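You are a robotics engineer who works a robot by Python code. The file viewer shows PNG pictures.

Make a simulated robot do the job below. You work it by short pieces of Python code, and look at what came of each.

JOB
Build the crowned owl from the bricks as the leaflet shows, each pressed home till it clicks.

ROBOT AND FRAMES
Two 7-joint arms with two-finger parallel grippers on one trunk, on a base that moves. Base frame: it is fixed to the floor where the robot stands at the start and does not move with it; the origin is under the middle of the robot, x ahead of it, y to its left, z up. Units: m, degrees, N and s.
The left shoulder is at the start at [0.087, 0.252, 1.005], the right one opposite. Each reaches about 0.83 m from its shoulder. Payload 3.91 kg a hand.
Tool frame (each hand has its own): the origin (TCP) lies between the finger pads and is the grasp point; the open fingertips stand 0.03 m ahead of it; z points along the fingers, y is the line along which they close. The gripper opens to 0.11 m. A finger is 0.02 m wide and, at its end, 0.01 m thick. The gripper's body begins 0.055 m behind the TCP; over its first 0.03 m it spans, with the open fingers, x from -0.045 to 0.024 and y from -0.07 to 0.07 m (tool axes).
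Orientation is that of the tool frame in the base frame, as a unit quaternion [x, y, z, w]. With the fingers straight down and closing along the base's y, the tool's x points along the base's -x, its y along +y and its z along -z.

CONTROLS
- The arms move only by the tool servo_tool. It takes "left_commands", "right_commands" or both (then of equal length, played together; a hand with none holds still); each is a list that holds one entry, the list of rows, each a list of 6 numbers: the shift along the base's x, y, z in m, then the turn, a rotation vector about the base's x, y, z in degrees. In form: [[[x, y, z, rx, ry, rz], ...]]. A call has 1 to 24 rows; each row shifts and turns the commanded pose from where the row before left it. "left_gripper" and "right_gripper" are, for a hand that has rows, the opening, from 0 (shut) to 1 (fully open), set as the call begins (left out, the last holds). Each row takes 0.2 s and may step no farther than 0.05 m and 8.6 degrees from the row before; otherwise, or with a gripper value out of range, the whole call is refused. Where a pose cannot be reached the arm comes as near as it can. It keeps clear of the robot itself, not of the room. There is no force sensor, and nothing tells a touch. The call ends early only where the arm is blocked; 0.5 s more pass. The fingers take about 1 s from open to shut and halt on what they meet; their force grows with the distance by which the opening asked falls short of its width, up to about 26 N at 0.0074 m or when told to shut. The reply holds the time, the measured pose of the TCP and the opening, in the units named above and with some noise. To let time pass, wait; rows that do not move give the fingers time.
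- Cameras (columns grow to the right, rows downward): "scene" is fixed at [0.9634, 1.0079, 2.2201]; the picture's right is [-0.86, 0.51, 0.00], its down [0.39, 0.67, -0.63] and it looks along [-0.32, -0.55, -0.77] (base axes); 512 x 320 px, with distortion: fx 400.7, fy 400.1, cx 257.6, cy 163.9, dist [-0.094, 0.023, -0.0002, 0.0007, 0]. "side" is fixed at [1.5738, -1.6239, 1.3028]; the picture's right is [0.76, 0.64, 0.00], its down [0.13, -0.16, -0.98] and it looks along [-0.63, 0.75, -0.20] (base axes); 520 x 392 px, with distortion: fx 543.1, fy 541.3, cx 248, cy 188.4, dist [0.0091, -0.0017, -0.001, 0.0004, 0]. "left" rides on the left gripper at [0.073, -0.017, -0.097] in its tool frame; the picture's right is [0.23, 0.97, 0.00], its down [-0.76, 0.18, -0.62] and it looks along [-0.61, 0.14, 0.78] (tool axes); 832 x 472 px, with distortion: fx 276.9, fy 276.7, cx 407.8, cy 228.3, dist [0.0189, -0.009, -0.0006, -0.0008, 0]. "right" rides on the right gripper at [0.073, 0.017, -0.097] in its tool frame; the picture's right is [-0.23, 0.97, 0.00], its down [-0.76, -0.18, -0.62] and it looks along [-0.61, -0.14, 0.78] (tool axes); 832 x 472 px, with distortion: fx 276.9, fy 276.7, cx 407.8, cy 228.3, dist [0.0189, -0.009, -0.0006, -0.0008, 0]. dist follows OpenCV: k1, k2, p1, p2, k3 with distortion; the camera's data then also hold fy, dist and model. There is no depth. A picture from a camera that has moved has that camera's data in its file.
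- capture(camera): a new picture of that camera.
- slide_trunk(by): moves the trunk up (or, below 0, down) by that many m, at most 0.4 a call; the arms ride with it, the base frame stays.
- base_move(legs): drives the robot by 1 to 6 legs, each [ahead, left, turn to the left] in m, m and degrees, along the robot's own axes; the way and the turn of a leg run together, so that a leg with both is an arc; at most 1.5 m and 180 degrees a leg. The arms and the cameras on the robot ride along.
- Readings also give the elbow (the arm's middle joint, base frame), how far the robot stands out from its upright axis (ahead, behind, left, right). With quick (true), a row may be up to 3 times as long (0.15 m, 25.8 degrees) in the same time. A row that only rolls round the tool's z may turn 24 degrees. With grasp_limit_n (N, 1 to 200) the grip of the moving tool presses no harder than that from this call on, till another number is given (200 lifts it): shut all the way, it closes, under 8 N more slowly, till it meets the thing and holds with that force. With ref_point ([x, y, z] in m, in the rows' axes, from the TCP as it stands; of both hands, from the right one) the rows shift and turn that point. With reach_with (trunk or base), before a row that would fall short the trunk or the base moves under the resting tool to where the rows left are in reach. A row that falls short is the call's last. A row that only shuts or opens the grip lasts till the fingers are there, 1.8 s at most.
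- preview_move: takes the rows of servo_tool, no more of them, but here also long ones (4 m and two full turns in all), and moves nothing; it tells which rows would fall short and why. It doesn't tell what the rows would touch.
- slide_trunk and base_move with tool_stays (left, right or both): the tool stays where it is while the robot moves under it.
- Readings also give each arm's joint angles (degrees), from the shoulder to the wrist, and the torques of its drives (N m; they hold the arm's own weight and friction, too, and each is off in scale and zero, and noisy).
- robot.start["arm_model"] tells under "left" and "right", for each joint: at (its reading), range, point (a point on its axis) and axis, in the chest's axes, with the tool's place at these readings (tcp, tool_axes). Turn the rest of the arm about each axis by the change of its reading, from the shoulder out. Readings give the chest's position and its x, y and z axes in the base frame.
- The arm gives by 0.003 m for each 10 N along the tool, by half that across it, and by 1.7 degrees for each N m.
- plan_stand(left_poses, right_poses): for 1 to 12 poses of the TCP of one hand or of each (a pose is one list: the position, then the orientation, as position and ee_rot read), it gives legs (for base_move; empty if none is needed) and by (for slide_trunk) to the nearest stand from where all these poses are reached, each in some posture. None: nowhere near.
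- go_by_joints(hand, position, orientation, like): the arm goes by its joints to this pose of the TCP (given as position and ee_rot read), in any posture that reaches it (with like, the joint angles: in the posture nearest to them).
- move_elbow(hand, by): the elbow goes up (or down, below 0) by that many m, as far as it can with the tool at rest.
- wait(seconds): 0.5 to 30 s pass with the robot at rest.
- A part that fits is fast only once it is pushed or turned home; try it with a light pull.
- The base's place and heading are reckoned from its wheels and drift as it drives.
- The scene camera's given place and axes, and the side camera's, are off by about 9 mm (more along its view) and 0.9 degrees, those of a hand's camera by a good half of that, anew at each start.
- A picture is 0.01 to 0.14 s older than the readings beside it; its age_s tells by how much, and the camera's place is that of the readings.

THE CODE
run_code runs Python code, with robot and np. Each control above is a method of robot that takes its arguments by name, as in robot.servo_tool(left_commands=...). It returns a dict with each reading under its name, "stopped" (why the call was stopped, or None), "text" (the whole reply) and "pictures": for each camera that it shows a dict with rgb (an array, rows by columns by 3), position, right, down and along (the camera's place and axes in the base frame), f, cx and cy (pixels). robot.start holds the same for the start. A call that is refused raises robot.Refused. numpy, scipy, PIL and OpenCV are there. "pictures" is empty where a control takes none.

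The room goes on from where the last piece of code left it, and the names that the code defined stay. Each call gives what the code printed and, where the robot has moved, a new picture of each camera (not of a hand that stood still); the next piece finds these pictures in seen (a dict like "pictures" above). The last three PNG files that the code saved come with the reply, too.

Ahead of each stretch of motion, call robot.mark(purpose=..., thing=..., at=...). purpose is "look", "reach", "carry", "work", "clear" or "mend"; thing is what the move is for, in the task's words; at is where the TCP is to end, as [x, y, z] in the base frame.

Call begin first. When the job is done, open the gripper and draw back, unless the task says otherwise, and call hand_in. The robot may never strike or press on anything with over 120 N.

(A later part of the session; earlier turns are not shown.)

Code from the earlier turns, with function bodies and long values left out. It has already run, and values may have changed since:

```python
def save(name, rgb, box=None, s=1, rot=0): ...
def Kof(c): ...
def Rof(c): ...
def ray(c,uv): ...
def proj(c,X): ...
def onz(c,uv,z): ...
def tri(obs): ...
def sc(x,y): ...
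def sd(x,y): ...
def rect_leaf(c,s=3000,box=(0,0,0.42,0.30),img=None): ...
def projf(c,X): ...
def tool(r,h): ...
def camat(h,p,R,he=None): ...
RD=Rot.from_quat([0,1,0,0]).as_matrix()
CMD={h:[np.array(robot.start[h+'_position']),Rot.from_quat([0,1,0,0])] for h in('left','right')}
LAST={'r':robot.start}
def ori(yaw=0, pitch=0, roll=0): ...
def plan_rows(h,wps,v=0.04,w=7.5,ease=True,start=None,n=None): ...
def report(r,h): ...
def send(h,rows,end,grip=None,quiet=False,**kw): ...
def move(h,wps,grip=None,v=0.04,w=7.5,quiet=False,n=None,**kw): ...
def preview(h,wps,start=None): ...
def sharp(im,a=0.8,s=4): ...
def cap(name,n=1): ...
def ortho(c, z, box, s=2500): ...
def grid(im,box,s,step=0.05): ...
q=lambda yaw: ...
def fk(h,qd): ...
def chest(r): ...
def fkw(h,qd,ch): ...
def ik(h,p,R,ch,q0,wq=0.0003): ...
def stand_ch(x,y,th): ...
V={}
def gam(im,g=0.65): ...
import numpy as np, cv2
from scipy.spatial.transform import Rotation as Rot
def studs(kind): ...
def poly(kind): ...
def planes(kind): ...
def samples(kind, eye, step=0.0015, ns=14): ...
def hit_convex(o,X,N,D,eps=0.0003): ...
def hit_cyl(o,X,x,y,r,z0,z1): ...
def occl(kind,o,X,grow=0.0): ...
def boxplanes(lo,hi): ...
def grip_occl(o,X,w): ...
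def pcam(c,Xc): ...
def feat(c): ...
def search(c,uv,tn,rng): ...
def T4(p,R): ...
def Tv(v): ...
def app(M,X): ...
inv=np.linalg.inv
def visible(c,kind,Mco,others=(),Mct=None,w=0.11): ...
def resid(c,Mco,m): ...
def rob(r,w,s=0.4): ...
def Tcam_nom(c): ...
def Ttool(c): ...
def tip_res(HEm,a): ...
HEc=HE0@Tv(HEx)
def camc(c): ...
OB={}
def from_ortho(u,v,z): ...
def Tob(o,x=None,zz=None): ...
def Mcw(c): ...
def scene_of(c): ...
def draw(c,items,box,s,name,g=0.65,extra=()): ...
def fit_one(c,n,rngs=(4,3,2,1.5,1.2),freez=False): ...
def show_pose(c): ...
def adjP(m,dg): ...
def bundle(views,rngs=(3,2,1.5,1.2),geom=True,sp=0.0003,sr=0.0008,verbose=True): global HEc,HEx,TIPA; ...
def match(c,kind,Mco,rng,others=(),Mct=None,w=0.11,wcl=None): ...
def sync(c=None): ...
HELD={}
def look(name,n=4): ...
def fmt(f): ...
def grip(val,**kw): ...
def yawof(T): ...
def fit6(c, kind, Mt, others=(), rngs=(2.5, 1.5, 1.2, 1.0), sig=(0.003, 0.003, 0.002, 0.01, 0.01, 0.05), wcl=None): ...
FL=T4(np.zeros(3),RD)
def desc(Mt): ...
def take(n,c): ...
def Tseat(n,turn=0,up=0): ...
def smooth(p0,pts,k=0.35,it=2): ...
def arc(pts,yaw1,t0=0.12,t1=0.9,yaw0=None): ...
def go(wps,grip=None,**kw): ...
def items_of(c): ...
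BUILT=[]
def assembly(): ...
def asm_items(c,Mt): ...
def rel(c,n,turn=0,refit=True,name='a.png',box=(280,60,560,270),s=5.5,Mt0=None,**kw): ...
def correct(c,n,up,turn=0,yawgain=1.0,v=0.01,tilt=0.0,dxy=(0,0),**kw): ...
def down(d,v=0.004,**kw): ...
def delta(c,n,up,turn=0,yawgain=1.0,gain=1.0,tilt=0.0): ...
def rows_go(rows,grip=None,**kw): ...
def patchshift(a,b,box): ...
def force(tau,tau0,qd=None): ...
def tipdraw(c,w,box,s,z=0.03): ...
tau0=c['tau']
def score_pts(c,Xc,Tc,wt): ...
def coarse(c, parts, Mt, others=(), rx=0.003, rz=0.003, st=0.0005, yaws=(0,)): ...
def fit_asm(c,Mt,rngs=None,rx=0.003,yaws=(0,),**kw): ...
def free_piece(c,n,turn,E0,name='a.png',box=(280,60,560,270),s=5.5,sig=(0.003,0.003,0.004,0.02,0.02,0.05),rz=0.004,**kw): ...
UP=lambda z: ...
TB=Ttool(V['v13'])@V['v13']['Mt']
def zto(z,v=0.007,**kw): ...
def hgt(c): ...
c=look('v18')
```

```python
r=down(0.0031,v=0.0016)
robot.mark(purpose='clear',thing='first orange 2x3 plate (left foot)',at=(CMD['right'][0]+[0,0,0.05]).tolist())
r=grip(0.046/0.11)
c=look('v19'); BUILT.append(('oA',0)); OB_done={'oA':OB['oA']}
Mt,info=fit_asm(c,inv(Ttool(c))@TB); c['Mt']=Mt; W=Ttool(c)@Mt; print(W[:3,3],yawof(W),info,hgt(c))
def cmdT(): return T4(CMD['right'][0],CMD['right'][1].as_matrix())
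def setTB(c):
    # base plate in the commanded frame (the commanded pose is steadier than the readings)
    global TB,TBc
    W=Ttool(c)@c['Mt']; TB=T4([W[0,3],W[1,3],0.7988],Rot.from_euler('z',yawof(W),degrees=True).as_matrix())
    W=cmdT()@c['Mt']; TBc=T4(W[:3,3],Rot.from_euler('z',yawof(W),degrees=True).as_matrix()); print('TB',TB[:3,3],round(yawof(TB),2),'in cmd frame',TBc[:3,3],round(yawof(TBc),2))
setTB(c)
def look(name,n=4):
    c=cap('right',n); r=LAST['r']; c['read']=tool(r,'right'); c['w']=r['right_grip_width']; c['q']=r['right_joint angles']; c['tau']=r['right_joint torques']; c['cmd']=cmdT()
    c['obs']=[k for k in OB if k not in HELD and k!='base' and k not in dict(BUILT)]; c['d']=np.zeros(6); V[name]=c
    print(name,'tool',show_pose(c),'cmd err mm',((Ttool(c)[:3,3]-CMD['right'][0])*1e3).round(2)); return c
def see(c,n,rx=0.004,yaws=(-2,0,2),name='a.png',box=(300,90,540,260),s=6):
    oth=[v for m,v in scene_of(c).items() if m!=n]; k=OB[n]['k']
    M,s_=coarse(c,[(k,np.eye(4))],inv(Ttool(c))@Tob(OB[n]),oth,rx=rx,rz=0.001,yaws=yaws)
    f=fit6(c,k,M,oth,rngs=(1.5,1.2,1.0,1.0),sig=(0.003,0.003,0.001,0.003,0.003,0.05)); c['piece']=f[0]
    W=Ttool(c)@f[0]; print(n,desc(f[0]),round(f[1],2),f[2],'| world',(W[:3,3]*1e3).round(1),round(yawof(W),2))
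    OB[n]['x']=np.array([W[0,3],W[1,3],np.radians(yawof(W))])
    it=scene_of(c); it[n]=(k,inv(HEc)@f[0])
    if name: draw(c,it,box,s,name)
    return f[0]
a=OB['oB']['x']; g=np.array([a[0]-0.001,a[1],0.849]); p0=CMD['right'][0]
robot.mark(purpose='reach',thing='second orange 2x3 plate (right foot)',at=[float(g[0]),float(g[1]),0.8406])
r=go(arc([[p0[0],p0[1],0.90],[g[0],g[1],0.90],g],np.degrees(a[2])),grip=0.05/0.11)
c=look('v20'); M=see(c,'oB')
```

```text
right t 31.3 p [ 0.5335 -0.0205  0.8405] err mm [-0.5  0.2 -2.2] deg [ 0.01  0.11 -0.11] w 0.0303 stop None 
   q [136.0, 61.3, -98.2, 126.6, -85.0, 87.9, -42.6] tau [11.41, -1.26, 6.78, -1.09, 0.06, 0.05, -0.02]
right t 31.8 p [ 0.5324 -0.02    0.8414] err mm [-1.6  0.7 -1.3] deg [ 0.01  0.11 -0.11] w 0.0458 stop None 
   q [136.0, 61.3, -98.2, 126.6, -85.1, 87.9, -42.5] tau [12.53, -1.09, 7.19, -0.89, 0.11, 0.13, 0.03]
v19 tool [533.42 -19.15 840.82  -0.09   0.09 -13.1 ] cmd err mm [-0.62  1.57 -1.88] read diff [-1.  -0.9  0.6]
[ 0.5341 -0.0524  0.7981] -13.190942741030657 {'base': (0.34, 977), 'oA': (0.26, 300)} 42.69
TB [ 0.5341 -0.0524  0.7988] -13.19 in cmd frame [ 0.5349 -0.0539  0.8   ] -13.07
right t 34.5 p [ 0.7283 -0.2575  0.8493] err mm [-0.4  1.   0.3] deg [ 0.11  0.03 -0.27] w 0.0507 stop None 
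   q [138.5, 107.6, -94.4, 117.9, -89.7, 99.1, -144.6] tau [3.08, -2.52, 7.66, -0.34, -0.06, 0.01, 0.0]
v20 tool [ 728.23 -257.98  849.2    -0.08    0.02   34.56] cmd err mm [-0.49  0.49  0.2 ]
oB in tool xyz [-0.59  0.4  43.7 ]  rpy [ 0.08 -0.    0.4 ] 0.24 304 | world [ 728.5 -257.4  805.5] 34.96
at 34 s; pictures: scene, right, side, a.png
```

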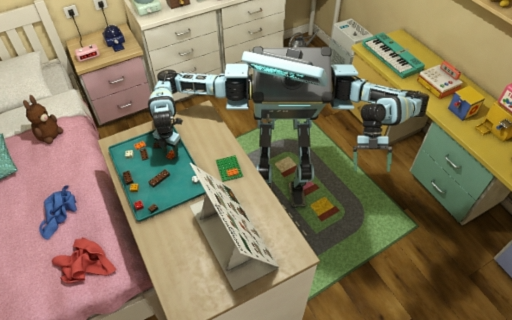

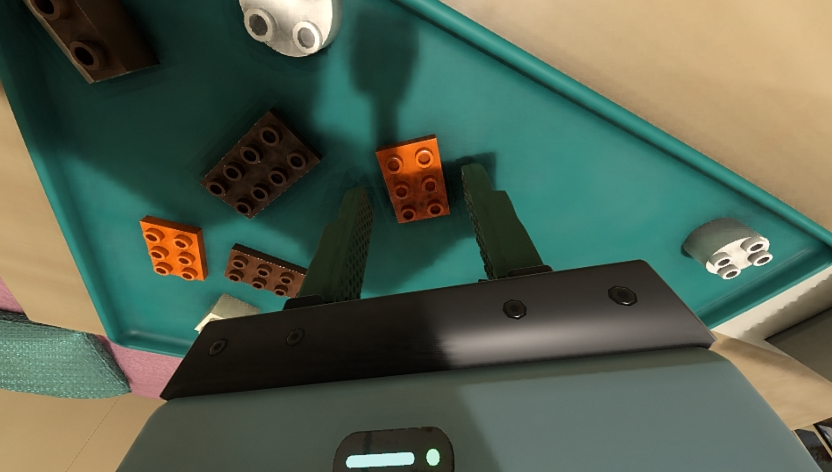

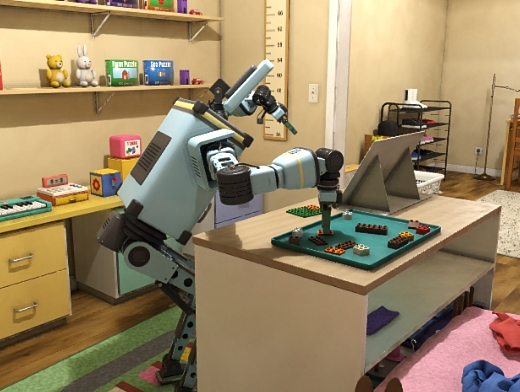

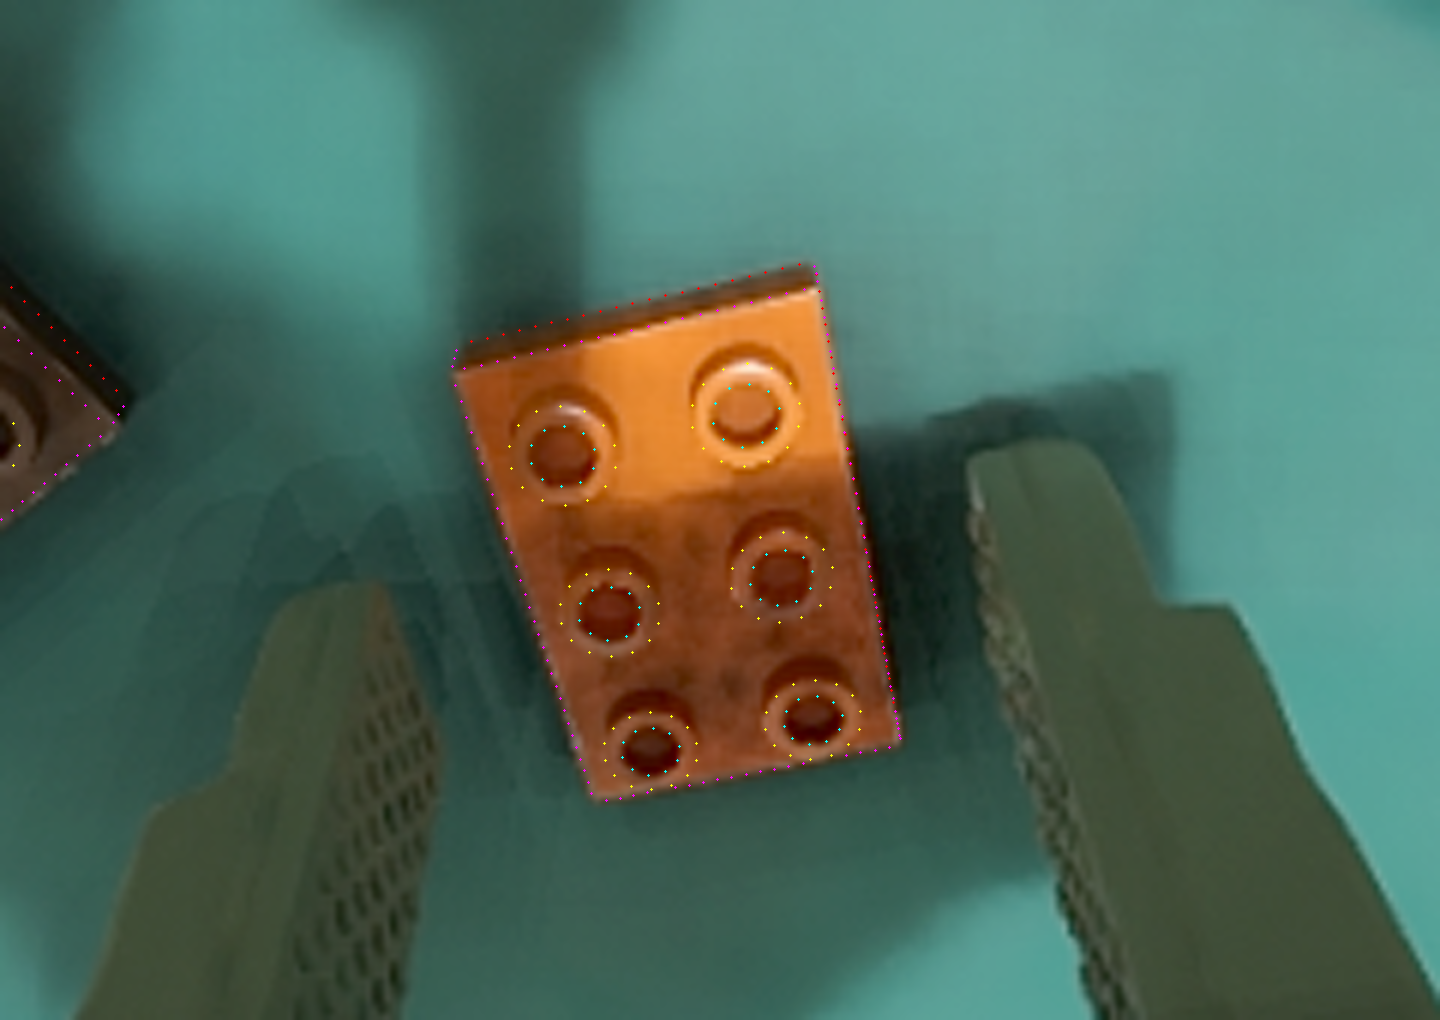

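```python
YPAD=-0.4
def settle_on(M,z,turn=0,x=0.0,y=-0.0002,v=0.006,**kw):
    # move so that the piece comes to (x,y,z) in the tool frame, square to the pads
    R=CMD['right'][1]; a=(yawof(FL@M)-turn-YPAD+180)%360-180; dR=Rot.from_euler('z',a,degrees=True)
    p=CMD['right'][0]+R.apply(M[:3,3])-(dR*R).apply([x,y,z]); print('step',((p-CMD['right'][0])*1e3).round(2),round(a,2))
    return move('right',[(p,dR*R)],v=v,**kw)
def take(c,n,z,turn=0,x=0.0,name='a.png',box=(300,90,540,260),s=6,rz=0.001):
    k=OB[n]['k']; M0=T4([x,-0.0002,z],RD.T@Rot.from_euler('z',turn+YPAD,degrees=True).as_matrix())
    M,s_=coarse(c,[(k,np.eye(4))],M0,(),rx=0.002,rz=rz,yaws=(0,) if k!='round' else (-4,-2,0,2,4))
    f=fit6(c,k,M,(),rngs=(1.5,1.2,1.0,1.0),sig=(0.003,0.003,0.001,0.008,0.008,0.03)); HELD[n]=f[0]
    print('held',n,desc(f[0]),round(f[1],2),f[2]); c['obs']=[q for q in c['obs'] if q!=n]
    if name: draw(c,items_of(c),box,s,name)
r=settle_on(M,0.0353)
r=grip(0)
c=look('v21'); take(c,'oB',0.0353)
```

```text
step [ 0.13  0.83 -8.4 ] 0.8
right t 35.2 p [ 0.7292 -0.2566  0.8394] err mm [ 0.3  1.  -1.2] deg [ 0.    0.   -0.24] w 0.0507 stop None 
   q [137.6, 107.5, -95.4, 117.8, -90.3, 97.3, -145.4] tau [2.96, -2.52, 7.71, -0.38, -0.01, 0.03, -0.02]
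right t 36.0 p [ 0.7292 -0.2567  0.8395] err mm [ 0.3  0.9 -1.1] deg [ 0.14 -0.07 -0.24] w 0.0307 stop None 
   q [137.7, 107.5, -95.4, 117.8, -90.3, 97.3, -145.4] tau [3.06, -2.98, 7.5, -0.25, 0.02, 0.09, 0.01]
v21 tool [ 729.22 -256.79  840.3    -0.14    0.04   35.31] cmd err mm [ 0.37  0.86 -0.3 ]
held oB in tool xyz [ 0.93 -0.25 34.9 ]  rpy [-0.07  0.06  0.02] 0.27 244
at 36 s; pictures: scene, right, side, a.png
```

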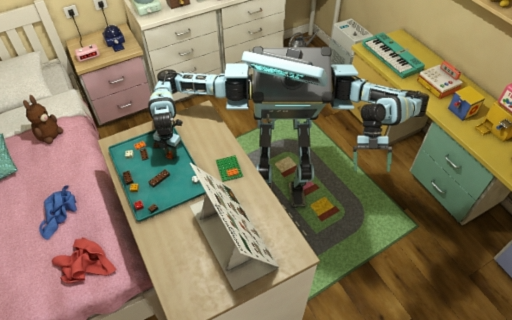

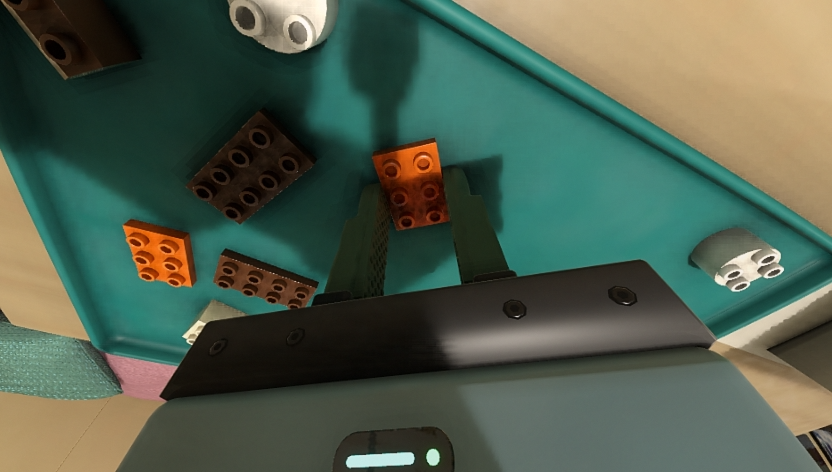

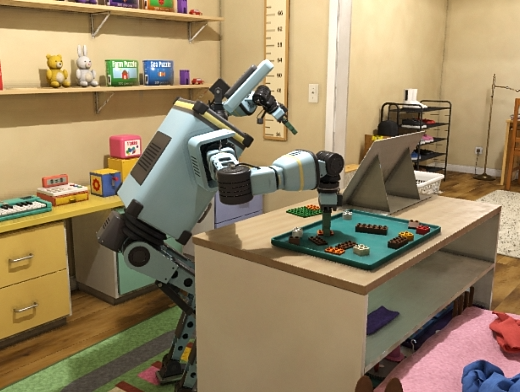

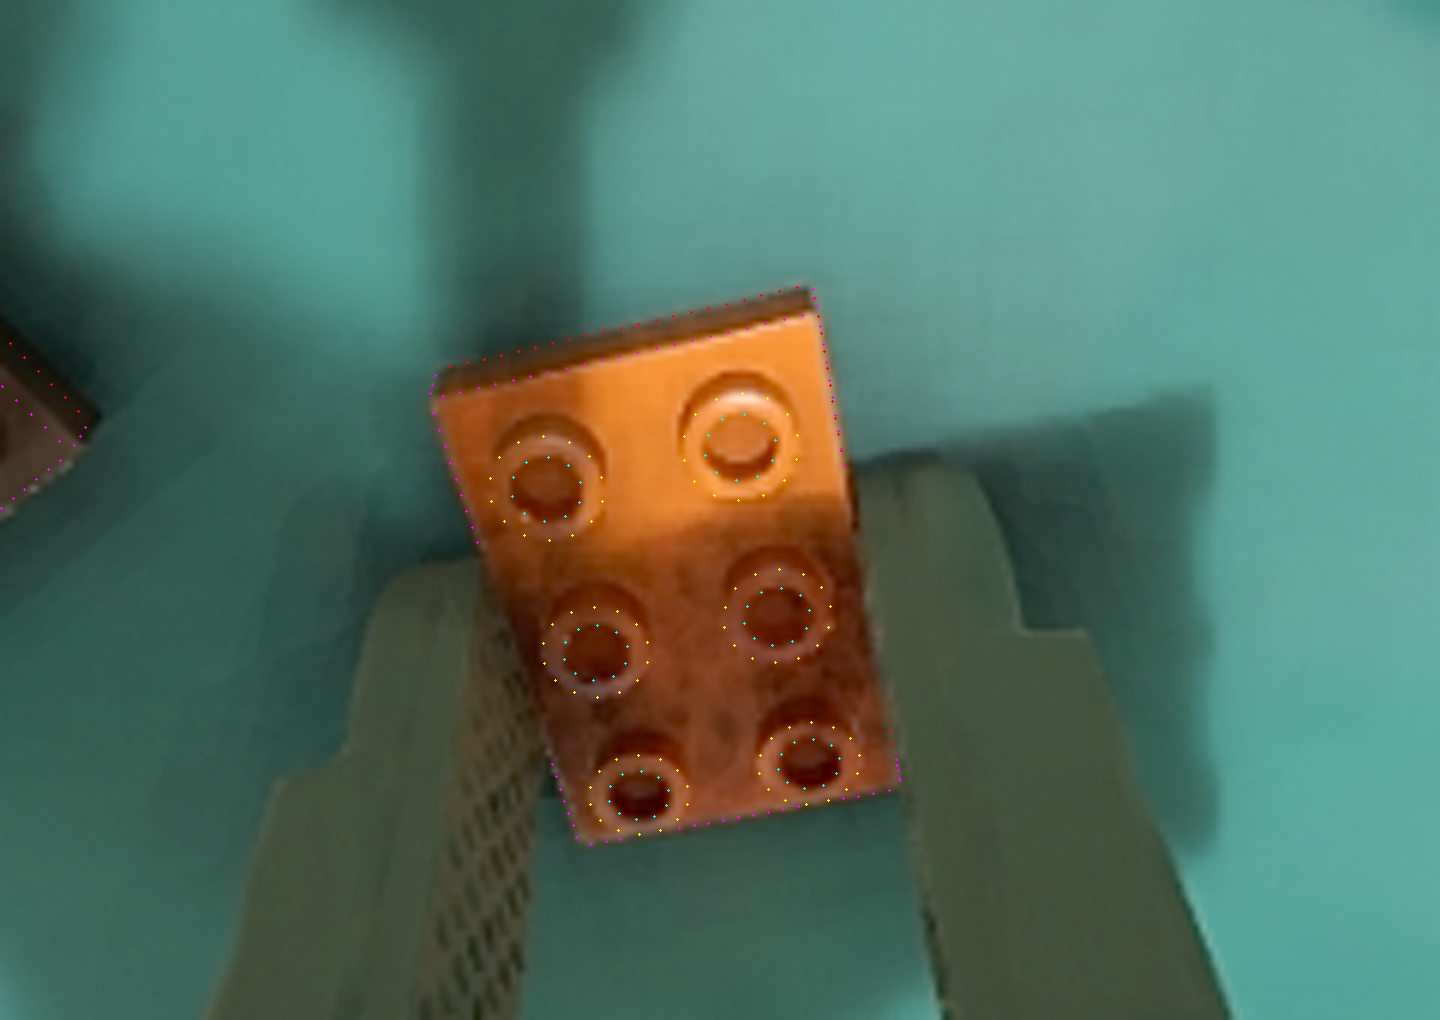

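```python
def carry(n,thing,yaw_hint,turn=0,up=0.008,zc=None,lift=0.05):
    Tg=TBc@Tseat(n,turn,up)@inv(HELD[n]); g=Tg[:3,3]; yw=yawof(Tg[:3,:3]@RD.T); yw=yaw_hint+(yw-yaw_hint+180)%360-180
    p0=CMD['right'][0]; zc=zc or max(p0[2]+lift,g[2]+0.035); print('to',g,round(yw,2),'over',round(zc,3))
    assert abs(yw-yaw_hint)<15
    robot.mark(purpose='carry',thing=thing,at=(g-[0,0,up]).tolist())
    return go(arc([[p0[0],p0[1],zc],[g[0],g[1],zc],g],yw))
r=carry('oB','second orange 2x3 plate (right foot)',-13)
c=look('v22'); Mt=rel(c,'oB',box=(300,60,600,280),s=5); print(hgt(c))
```

```text
to [ 0.5208 -0.0833  0.8493] -13.08 over 0.891
right t 38.4 p [ 0.5213 -0.0812  0.8477] err mm [ 0.5  2.1 -1.6] deg [0.01 0.11 0.23] w 0.0306 stop None 
   q [133.8, 71.0, -92.5, 138.4, -83.9, 91.6, -40.3] tau [9.97, -0.49, 6.5, -0.81, -0.01, -0.02, -0.02]
v22 tool [520.38 -82.64 849.22  -0.22   0.12 -12.84] cmd err mm [-0.38  0.65 -0.07]
base in world [533.7  -53.73 799.31] [ -0.2    0.06 -13.23] {'base': (0.3, 876), 'oA': (0.28, 295)}
held in tool xyz [ 0.95 -0.17 34.78]  rpy [-0.15  0.06 -0.01] 0.25 239
piece off its seat mm [0.6  0.45 8.61] deg [-0.17  0.12  0.38]
49.79
at 38 s; pictures: scene, right, side, a.png
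```

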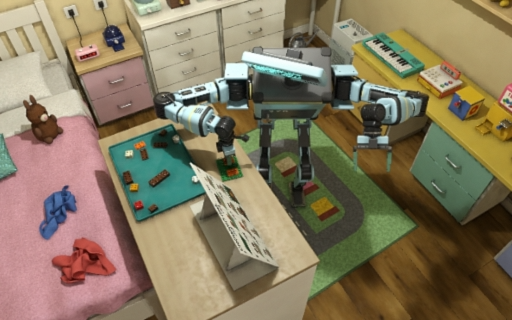

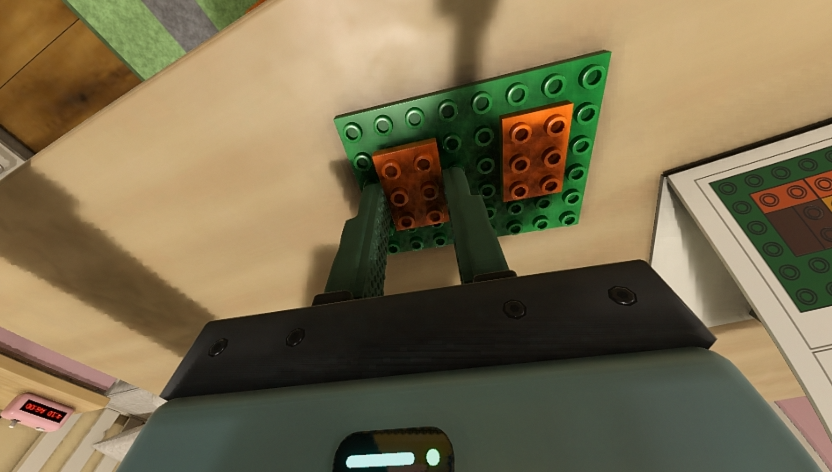

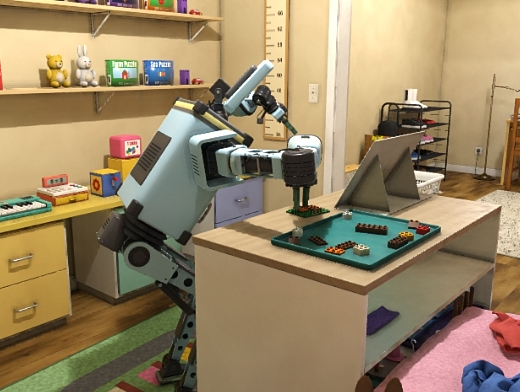

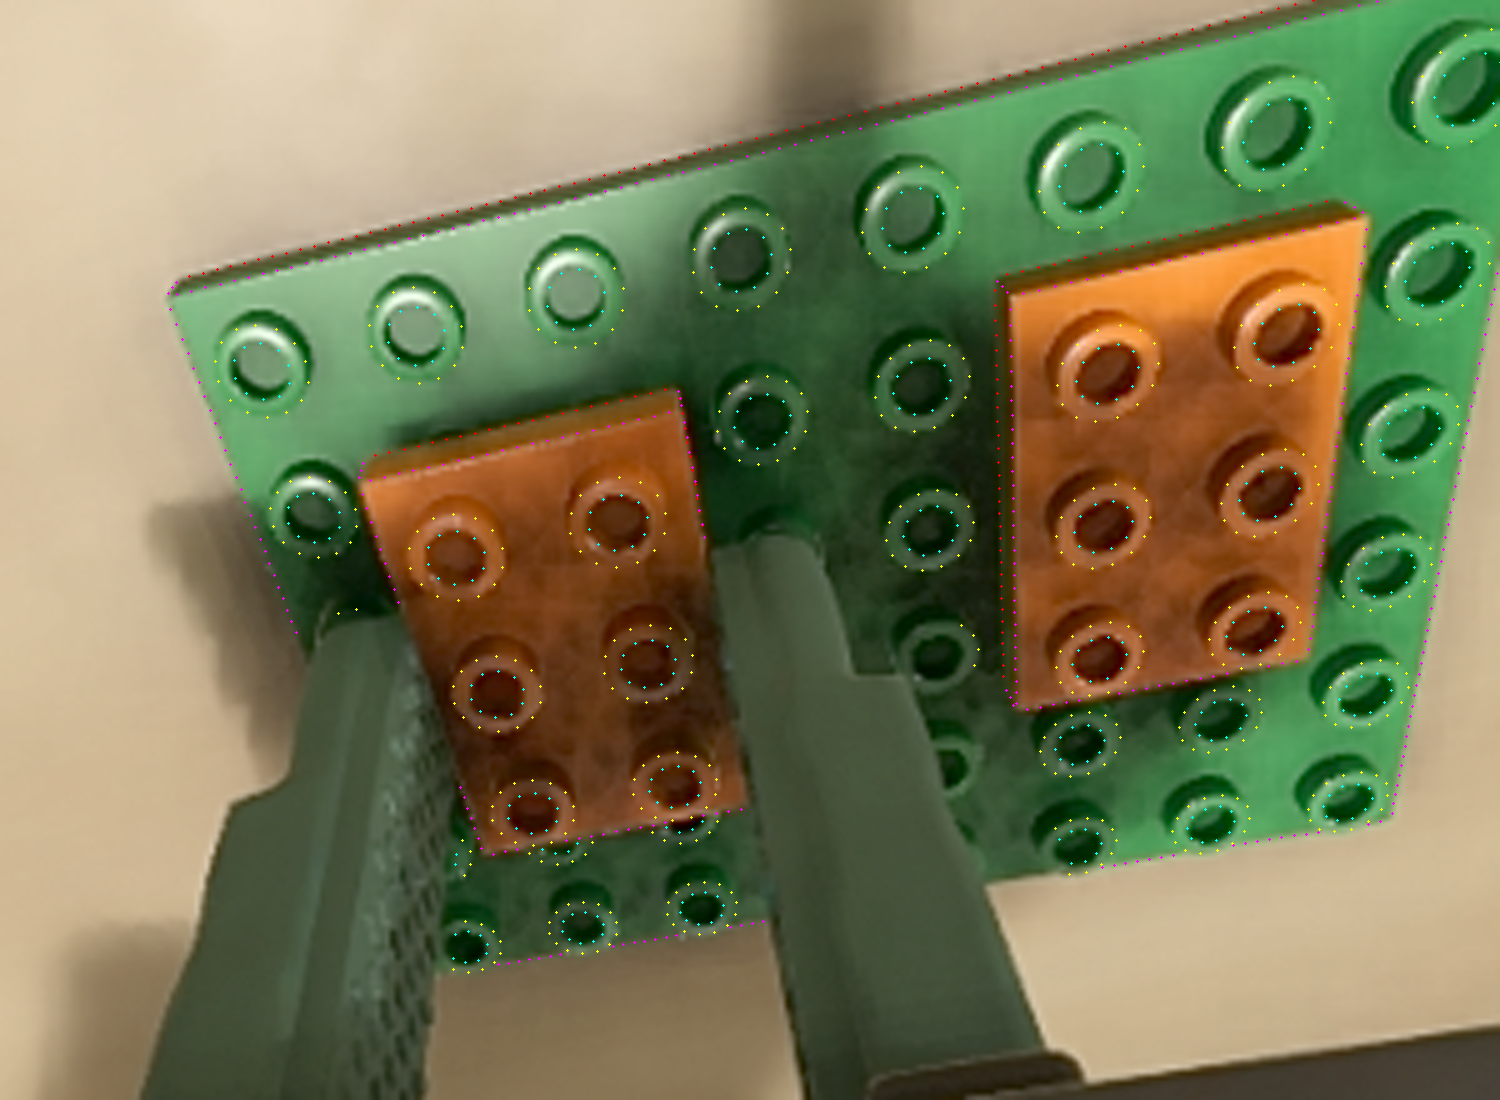

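```python
def set_on(c,n,turn=0,gain=0.8,end=0.003,bias=True,yawgain=0.7):
    dp,dR=delta(c,n,0.0055,turn,yawgain=yawgain,gain=1.0)
    if bias: dp[:2]+=CMD['right'][1].apply([0.00025,0.0001,0])[:2]
    dp[:2]*=gain; print('shift',(dp*1e3).round(2),dR.as_rotvec(degrees=True).round(2))
    k=max(1,int(np.ceil(abs(dp[2])/0.005))); rows=[np.r_[dp,dR.as_rotvec(degrees=True)]/k]*k
    d=0.0055-end; rows+=[[0,0,-d/2,0,0,0]]*2
    return rows_go(rows)
tau0=c['tau']
r=set_on(c,'oB',gain=0.7)
c=look('v23'); Mt=rel(c,'oB',box=(300,60,600,280),s=5,name=None); print(hgt(c),force(c['tau'],tau0))
```

```text
shift [-0.64 -0.11 -3.11] [ 0.   -0.   -0.26]
right t 39.3 p [ 0.5198 -0.0821  0.8434] err mm [-0.3  1.3 -0.3] deg [-0.23  0.03  0.02] w 0.0306 stop None 
   q [133.2, 70.9, -92.8, 138.6, -84.8, 91.1, -39.5] tau [8.42, -0.31, 5.94, -1.01, -0.04, 0.12, -0.05]
v23 tool [519.93 -83.31 844.37  -0.08   0.12 -13.36] cmd err mm [-0.2   0.09  0.7 ]
base in world [534.27 -53.96 799.2 ] [ -0.13   0.1  -13.27] {'base': (0.29, 903), 'oA': (0.26, 292)}
held in tool xyz [ 0.91 -0.19 34.82]  rpy [-0.22  0.02 -0.05] 0.24 238
piece off its seat mm [-0.23 -0.12  3.87] deg [-0.17  0.04 -0.14]
45.09 [-0.7  0.3  3.5]
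at 39 s; pictures: scene, right, side
```

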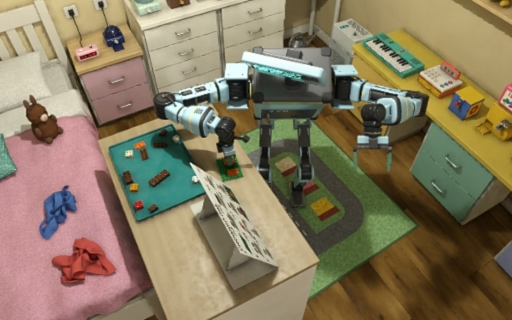

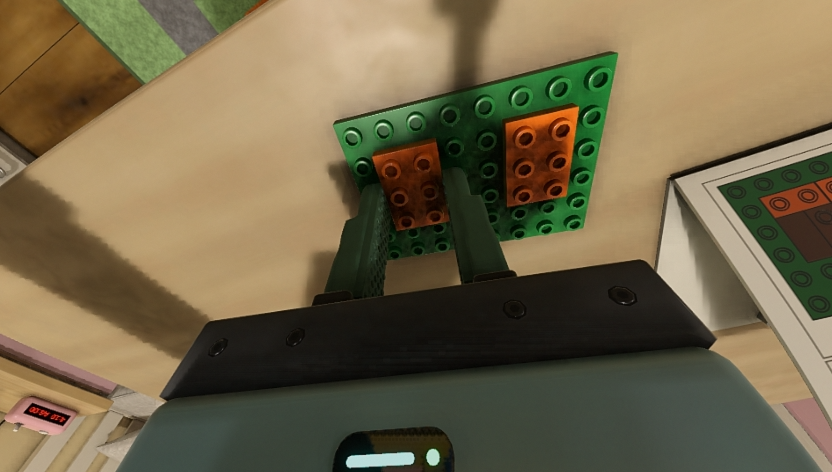

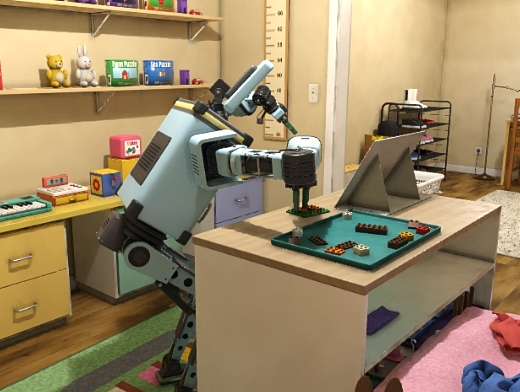

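```python
robot.mark(purpose='work',thing='second orange 2x3 plate (right foot): press home and light pull',at=(CMD['right'][0]-[0,0,0.003]).tolist())
r=down(0.014,v=0.003)
c=look('v24'); Mt=rel(c,'oB',box=(300,60,600,280),s=5); print(hgt(c),force(c['tau'],tau0))
```

```text
right t 40.8 p [ 0.5197 -0.082   0.841 ] err mm [-0.4  1.4 11.3] deg [-0.13 -0.1   0.02] w 0.0306 stop None 
   q [134.4, 70.9, -95.4, 138.4, -85.5, 89.9, -39.8] tau [0.22, -2.02, -1.29, -0.33, -0.26, -1.05, -0.07]
v24 tool [519.45 -83.06 841.94  -0.03   0.05 -13.37] cmd err mm [-0.67  0.34 12.27]
base in world [533.85 -53.73 799.25] [ -0.16   0.09 -13.27] {'base': (0.29, 900), 'oA': (0.27, 296)}
held in tool xyz [ 0.86 -0.22 34.91]  rpy [-0.27  0.01 -0.1 ] 0.24 239
piece off its seat mm [-0.18 -0.11  1.29] deg [-0.14 -0.02 -0.2 ]
42.59 [ 2.  -4.6 35.1]
at 41 s; pictures: scene, side, a.png
```

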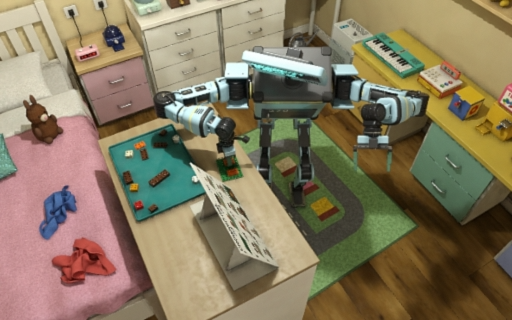

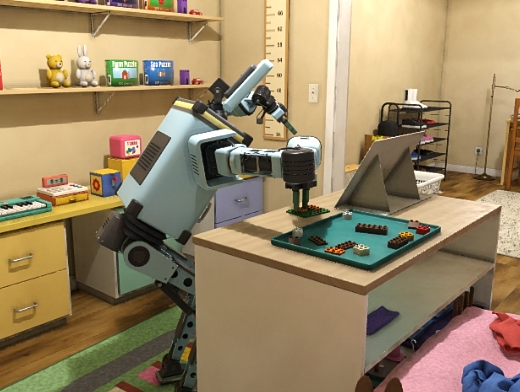

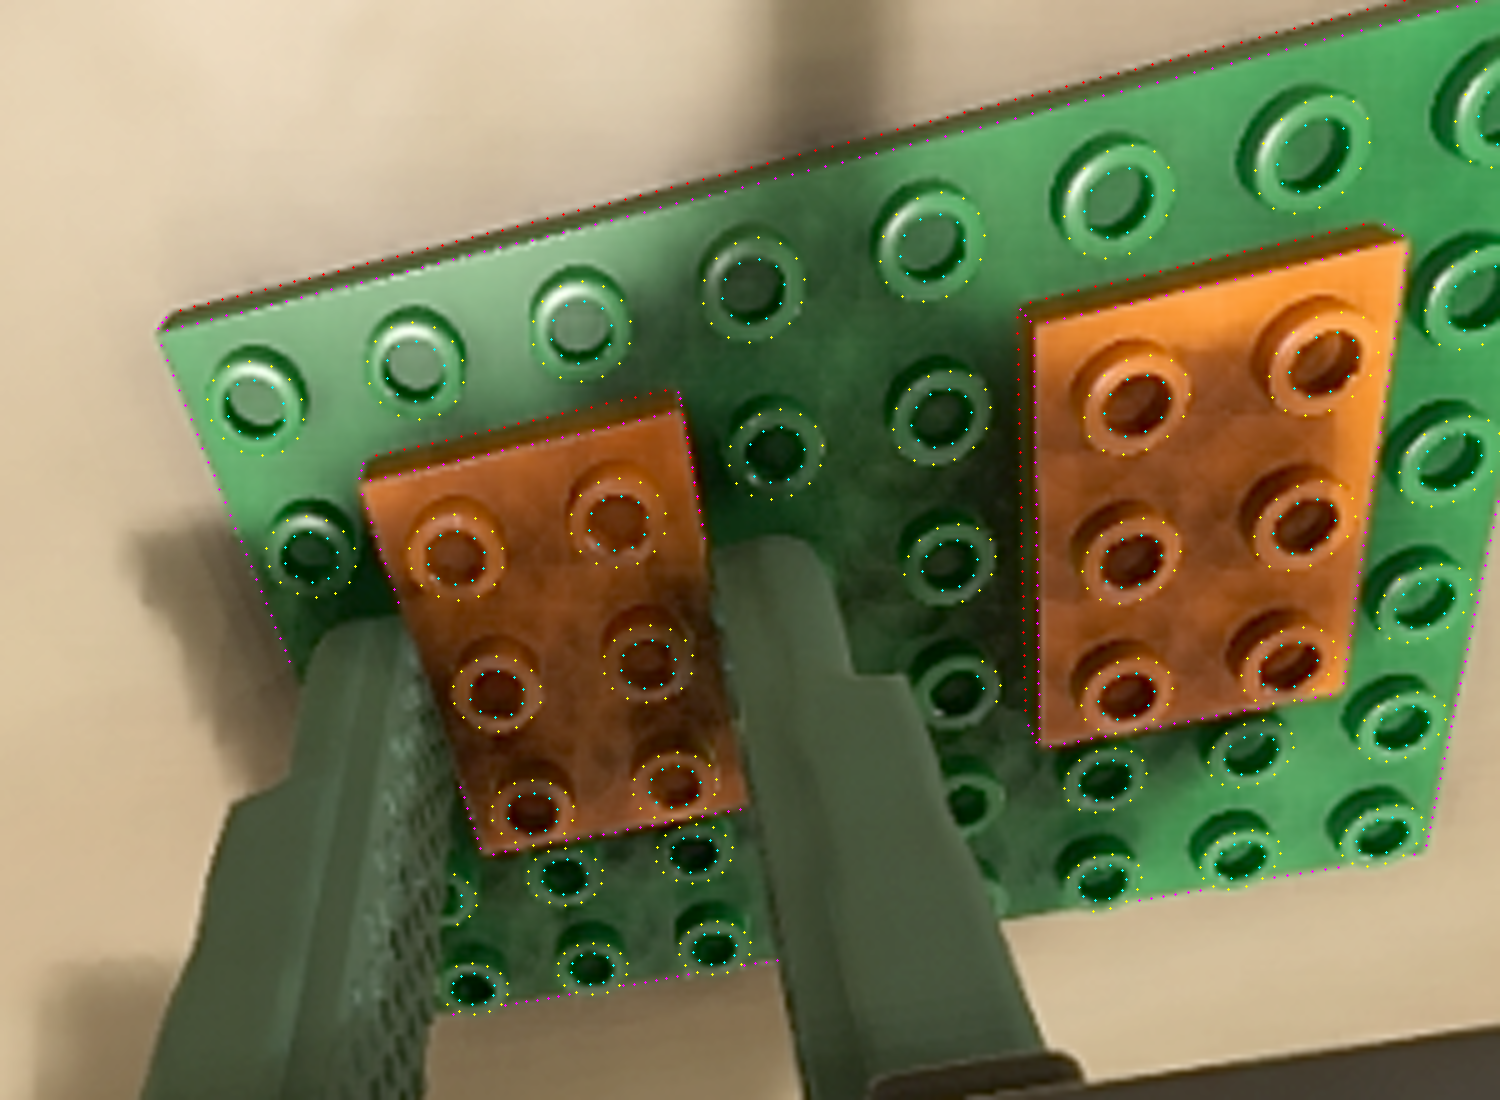

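```python
print(CMD['right'][0], 'cmd-hgt at v22',V['v22']['cmd'][2,3]*1e3-hgt(V['v22']))
r=zto(0.7995+0.0428)
r=grip(0.037/0.11)
HELD.pop('oB'); c=look('v25'); E=free_piece(c,'oB',0,UP(0.0008),rz=0.002,box=(300,60,600,280),s=5); print(hgt(c),force(c['tau'],tau0))
```

```text
[ 0.5201 -0.0834  0.8297] cmd-hgt at v22 799.4969081628552
right t 41.5 p [ 0.5198 -0.0819  0.8411] err mm [-0.3  1.5 -1.2] deg [-0.11  0.01  0.02] w 0.0306 stop None 
   q [134.4, 70.9, -95.1, 138.7, -85.3, 90.1, -39.6] tau [8.99, -0.55, 6.71, -0.91, 0.18, 0.13, -0.01]
right t 42.1 p [ 0.5197 -0.0822  0.8411] err mm [-0.4  1.2 -1.2] deg [-0.11  0.01  0.02] w 0.037 stop None 
   q [134.3, 71.0, -95.1, 138.7, -85.4, 90.0, -39.6] tau [9.52, -1.44, 6.22, -1.15, 0.04, 0.1, -0.01]
v25 tool [520.32 -81.59 840.83  -0.11   0.08 -13.28] cmd err mm [ 0.2   1.81 -1.47]
base in world [534.67 -52.13 798.06] [ -0.16   0.05 -13.15] {'base': (0.28, 901), 'oA': (0.27, 284)}
piece in tool xyz [ 0.99  0.03 34.76]  rpy [-0.11  0.18  0.05] | off its seat mm [-0.32 -0.01  1.52] deg [-0.07  0.21 -0.08] 0.25 297
42.68 [-0.4  0.2  1. ]
at 42 s; pictures: scene, right, side, a.png
```

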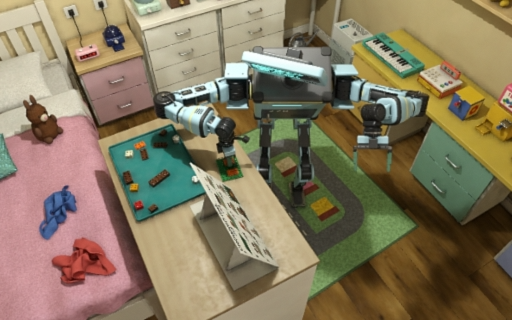

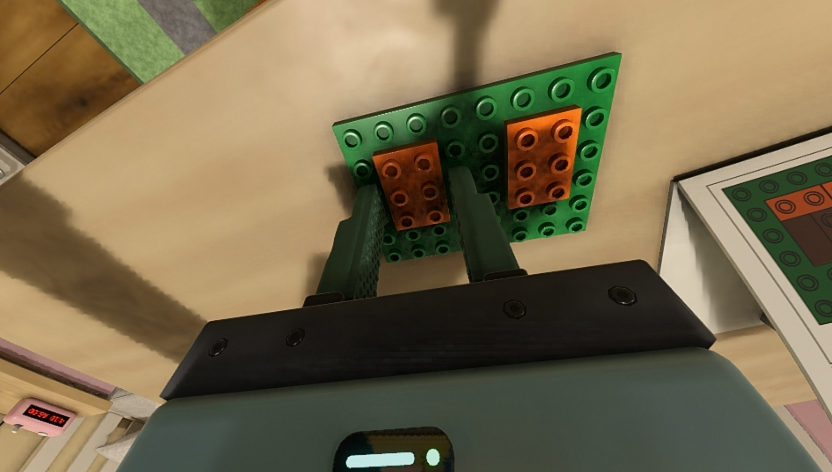

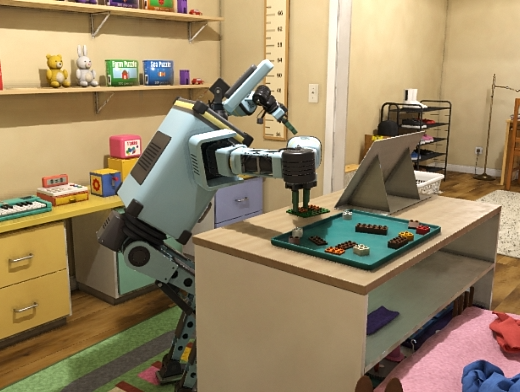

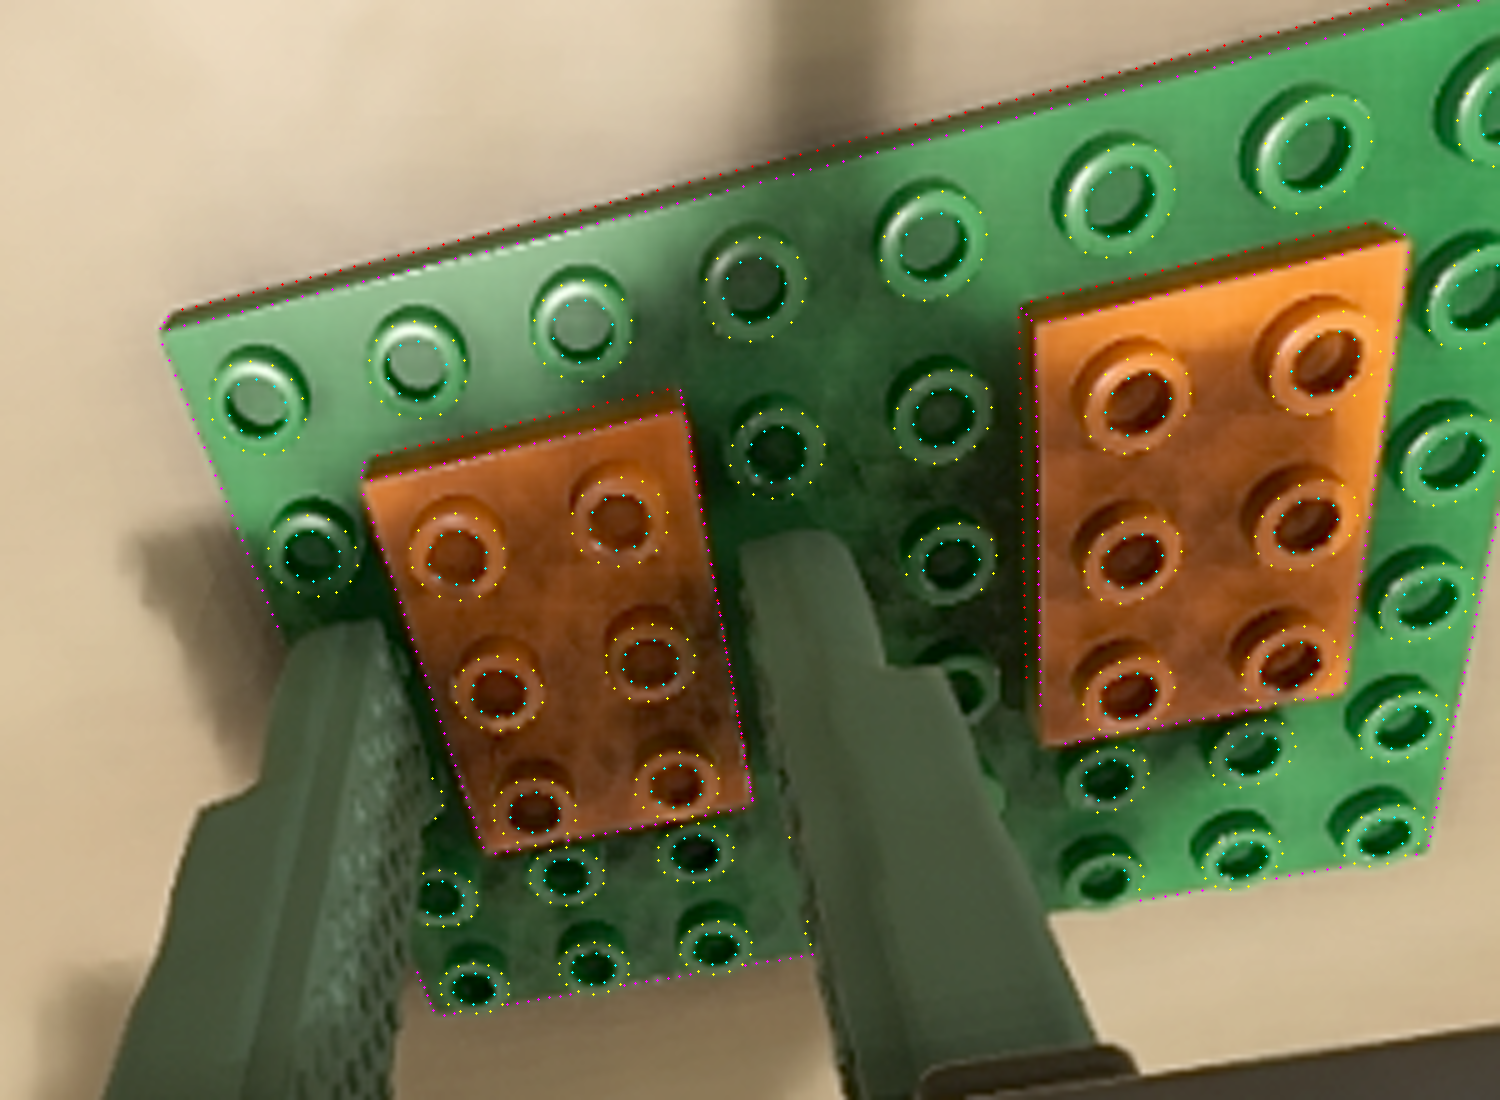

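```python
r=down(-0.0015,v=0.0015)
r=grip(0)
c=look('v26'); E=free_piece(c,'oB',0,UP(0.0008),rz=0.002,name=None); print(hgt(c),force(c['tau'],tau0))
r=down(0.0125,v=0.003)
c=look('v27'); E=free_piece(c,'oB',0,UP(0.0005),rz=0.002,box=(300,60,600,280),s=5); print(hgt(c),force(c['tau'],tau0))
```

```text
right t 42.6 p [ 0.5199 -0.0814  0.842 ] err mm [-0.2  2.  -1.8] deg [-0.11  0.01  0.02] w 0.037 stop None 
   q [134.5, 71.0, -95.0, 138.7, -85.2, 90.2, -39.6] tau [9.93, -0.79, 6.48, -1.06, 0.06, 0.08, -0.03]
right t 43.2 p [ 0.5199 -0.0814  0.8421] err mm [-0.2  2.  -1.7] deg [-0.11  0.01  0.02] w 0.0308 stop None 
   q [134.5, 71.0, -95.0, 138.7, -85.2, 90.2, -39.6] tau [9.32, -1.04, 6.41, -0.94, 0.03, 0.0, -0.01]
v26 tool [519.67 -82.1  843.    -0.06   0.17 -13.32] cmd err mm [-0.45  1.3  -0.8 ]
base in world [533.9  -52.72 799.15] [ -0.13   0.12 -13.21] {'base': (0.29, 911), 'oA': (0.27, 296)}
piece in tool xyz [ 0.98 -0.16 35.96]  rpy [-0.2   0.09  0.02] | off its seat mm [-0.24 -0.07  1.41] deg [-0.13  0.14 -0.09] 0.25 242
43.76 [ 0.  -0.   1.1]
right t 44.6 p [ 0.5192 -0.0832  0.8403] err mm [-0.9  0.2  9. ] deg [-0.13 -0.1   0.02] w 0.0307 stop None 
   q [133.9, 70.9, -94.8, 138.5, -85.6, 90.1, -39.7] tau [1.78, -1.8, 0.1, -0.75, -0.31, -0.83, -0.02]
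v27 tool [520.3  -80.92 840.83  -0.03  -0.1  -13.37] cmd err mm [0.17 2.48 9.53]
base in world [534.77 -51.59 798.1 ] [ -0.16  -0.01 -13.3 ] {'base': (0.29, 898), 'oA': (0.26, 293)}
piece in tool xyz [ 0.84 -0.29 35.83]  rpy [-0.64  0.1  -0.33] | off its seat mm [-0.12 -0.2   0.42] deg [-0.52  0.01 -0.4 ] 0.29 265
42.65 [ 1.  -4.  29.3]
at 45 s; pictures: scene, right, side, a.png
```

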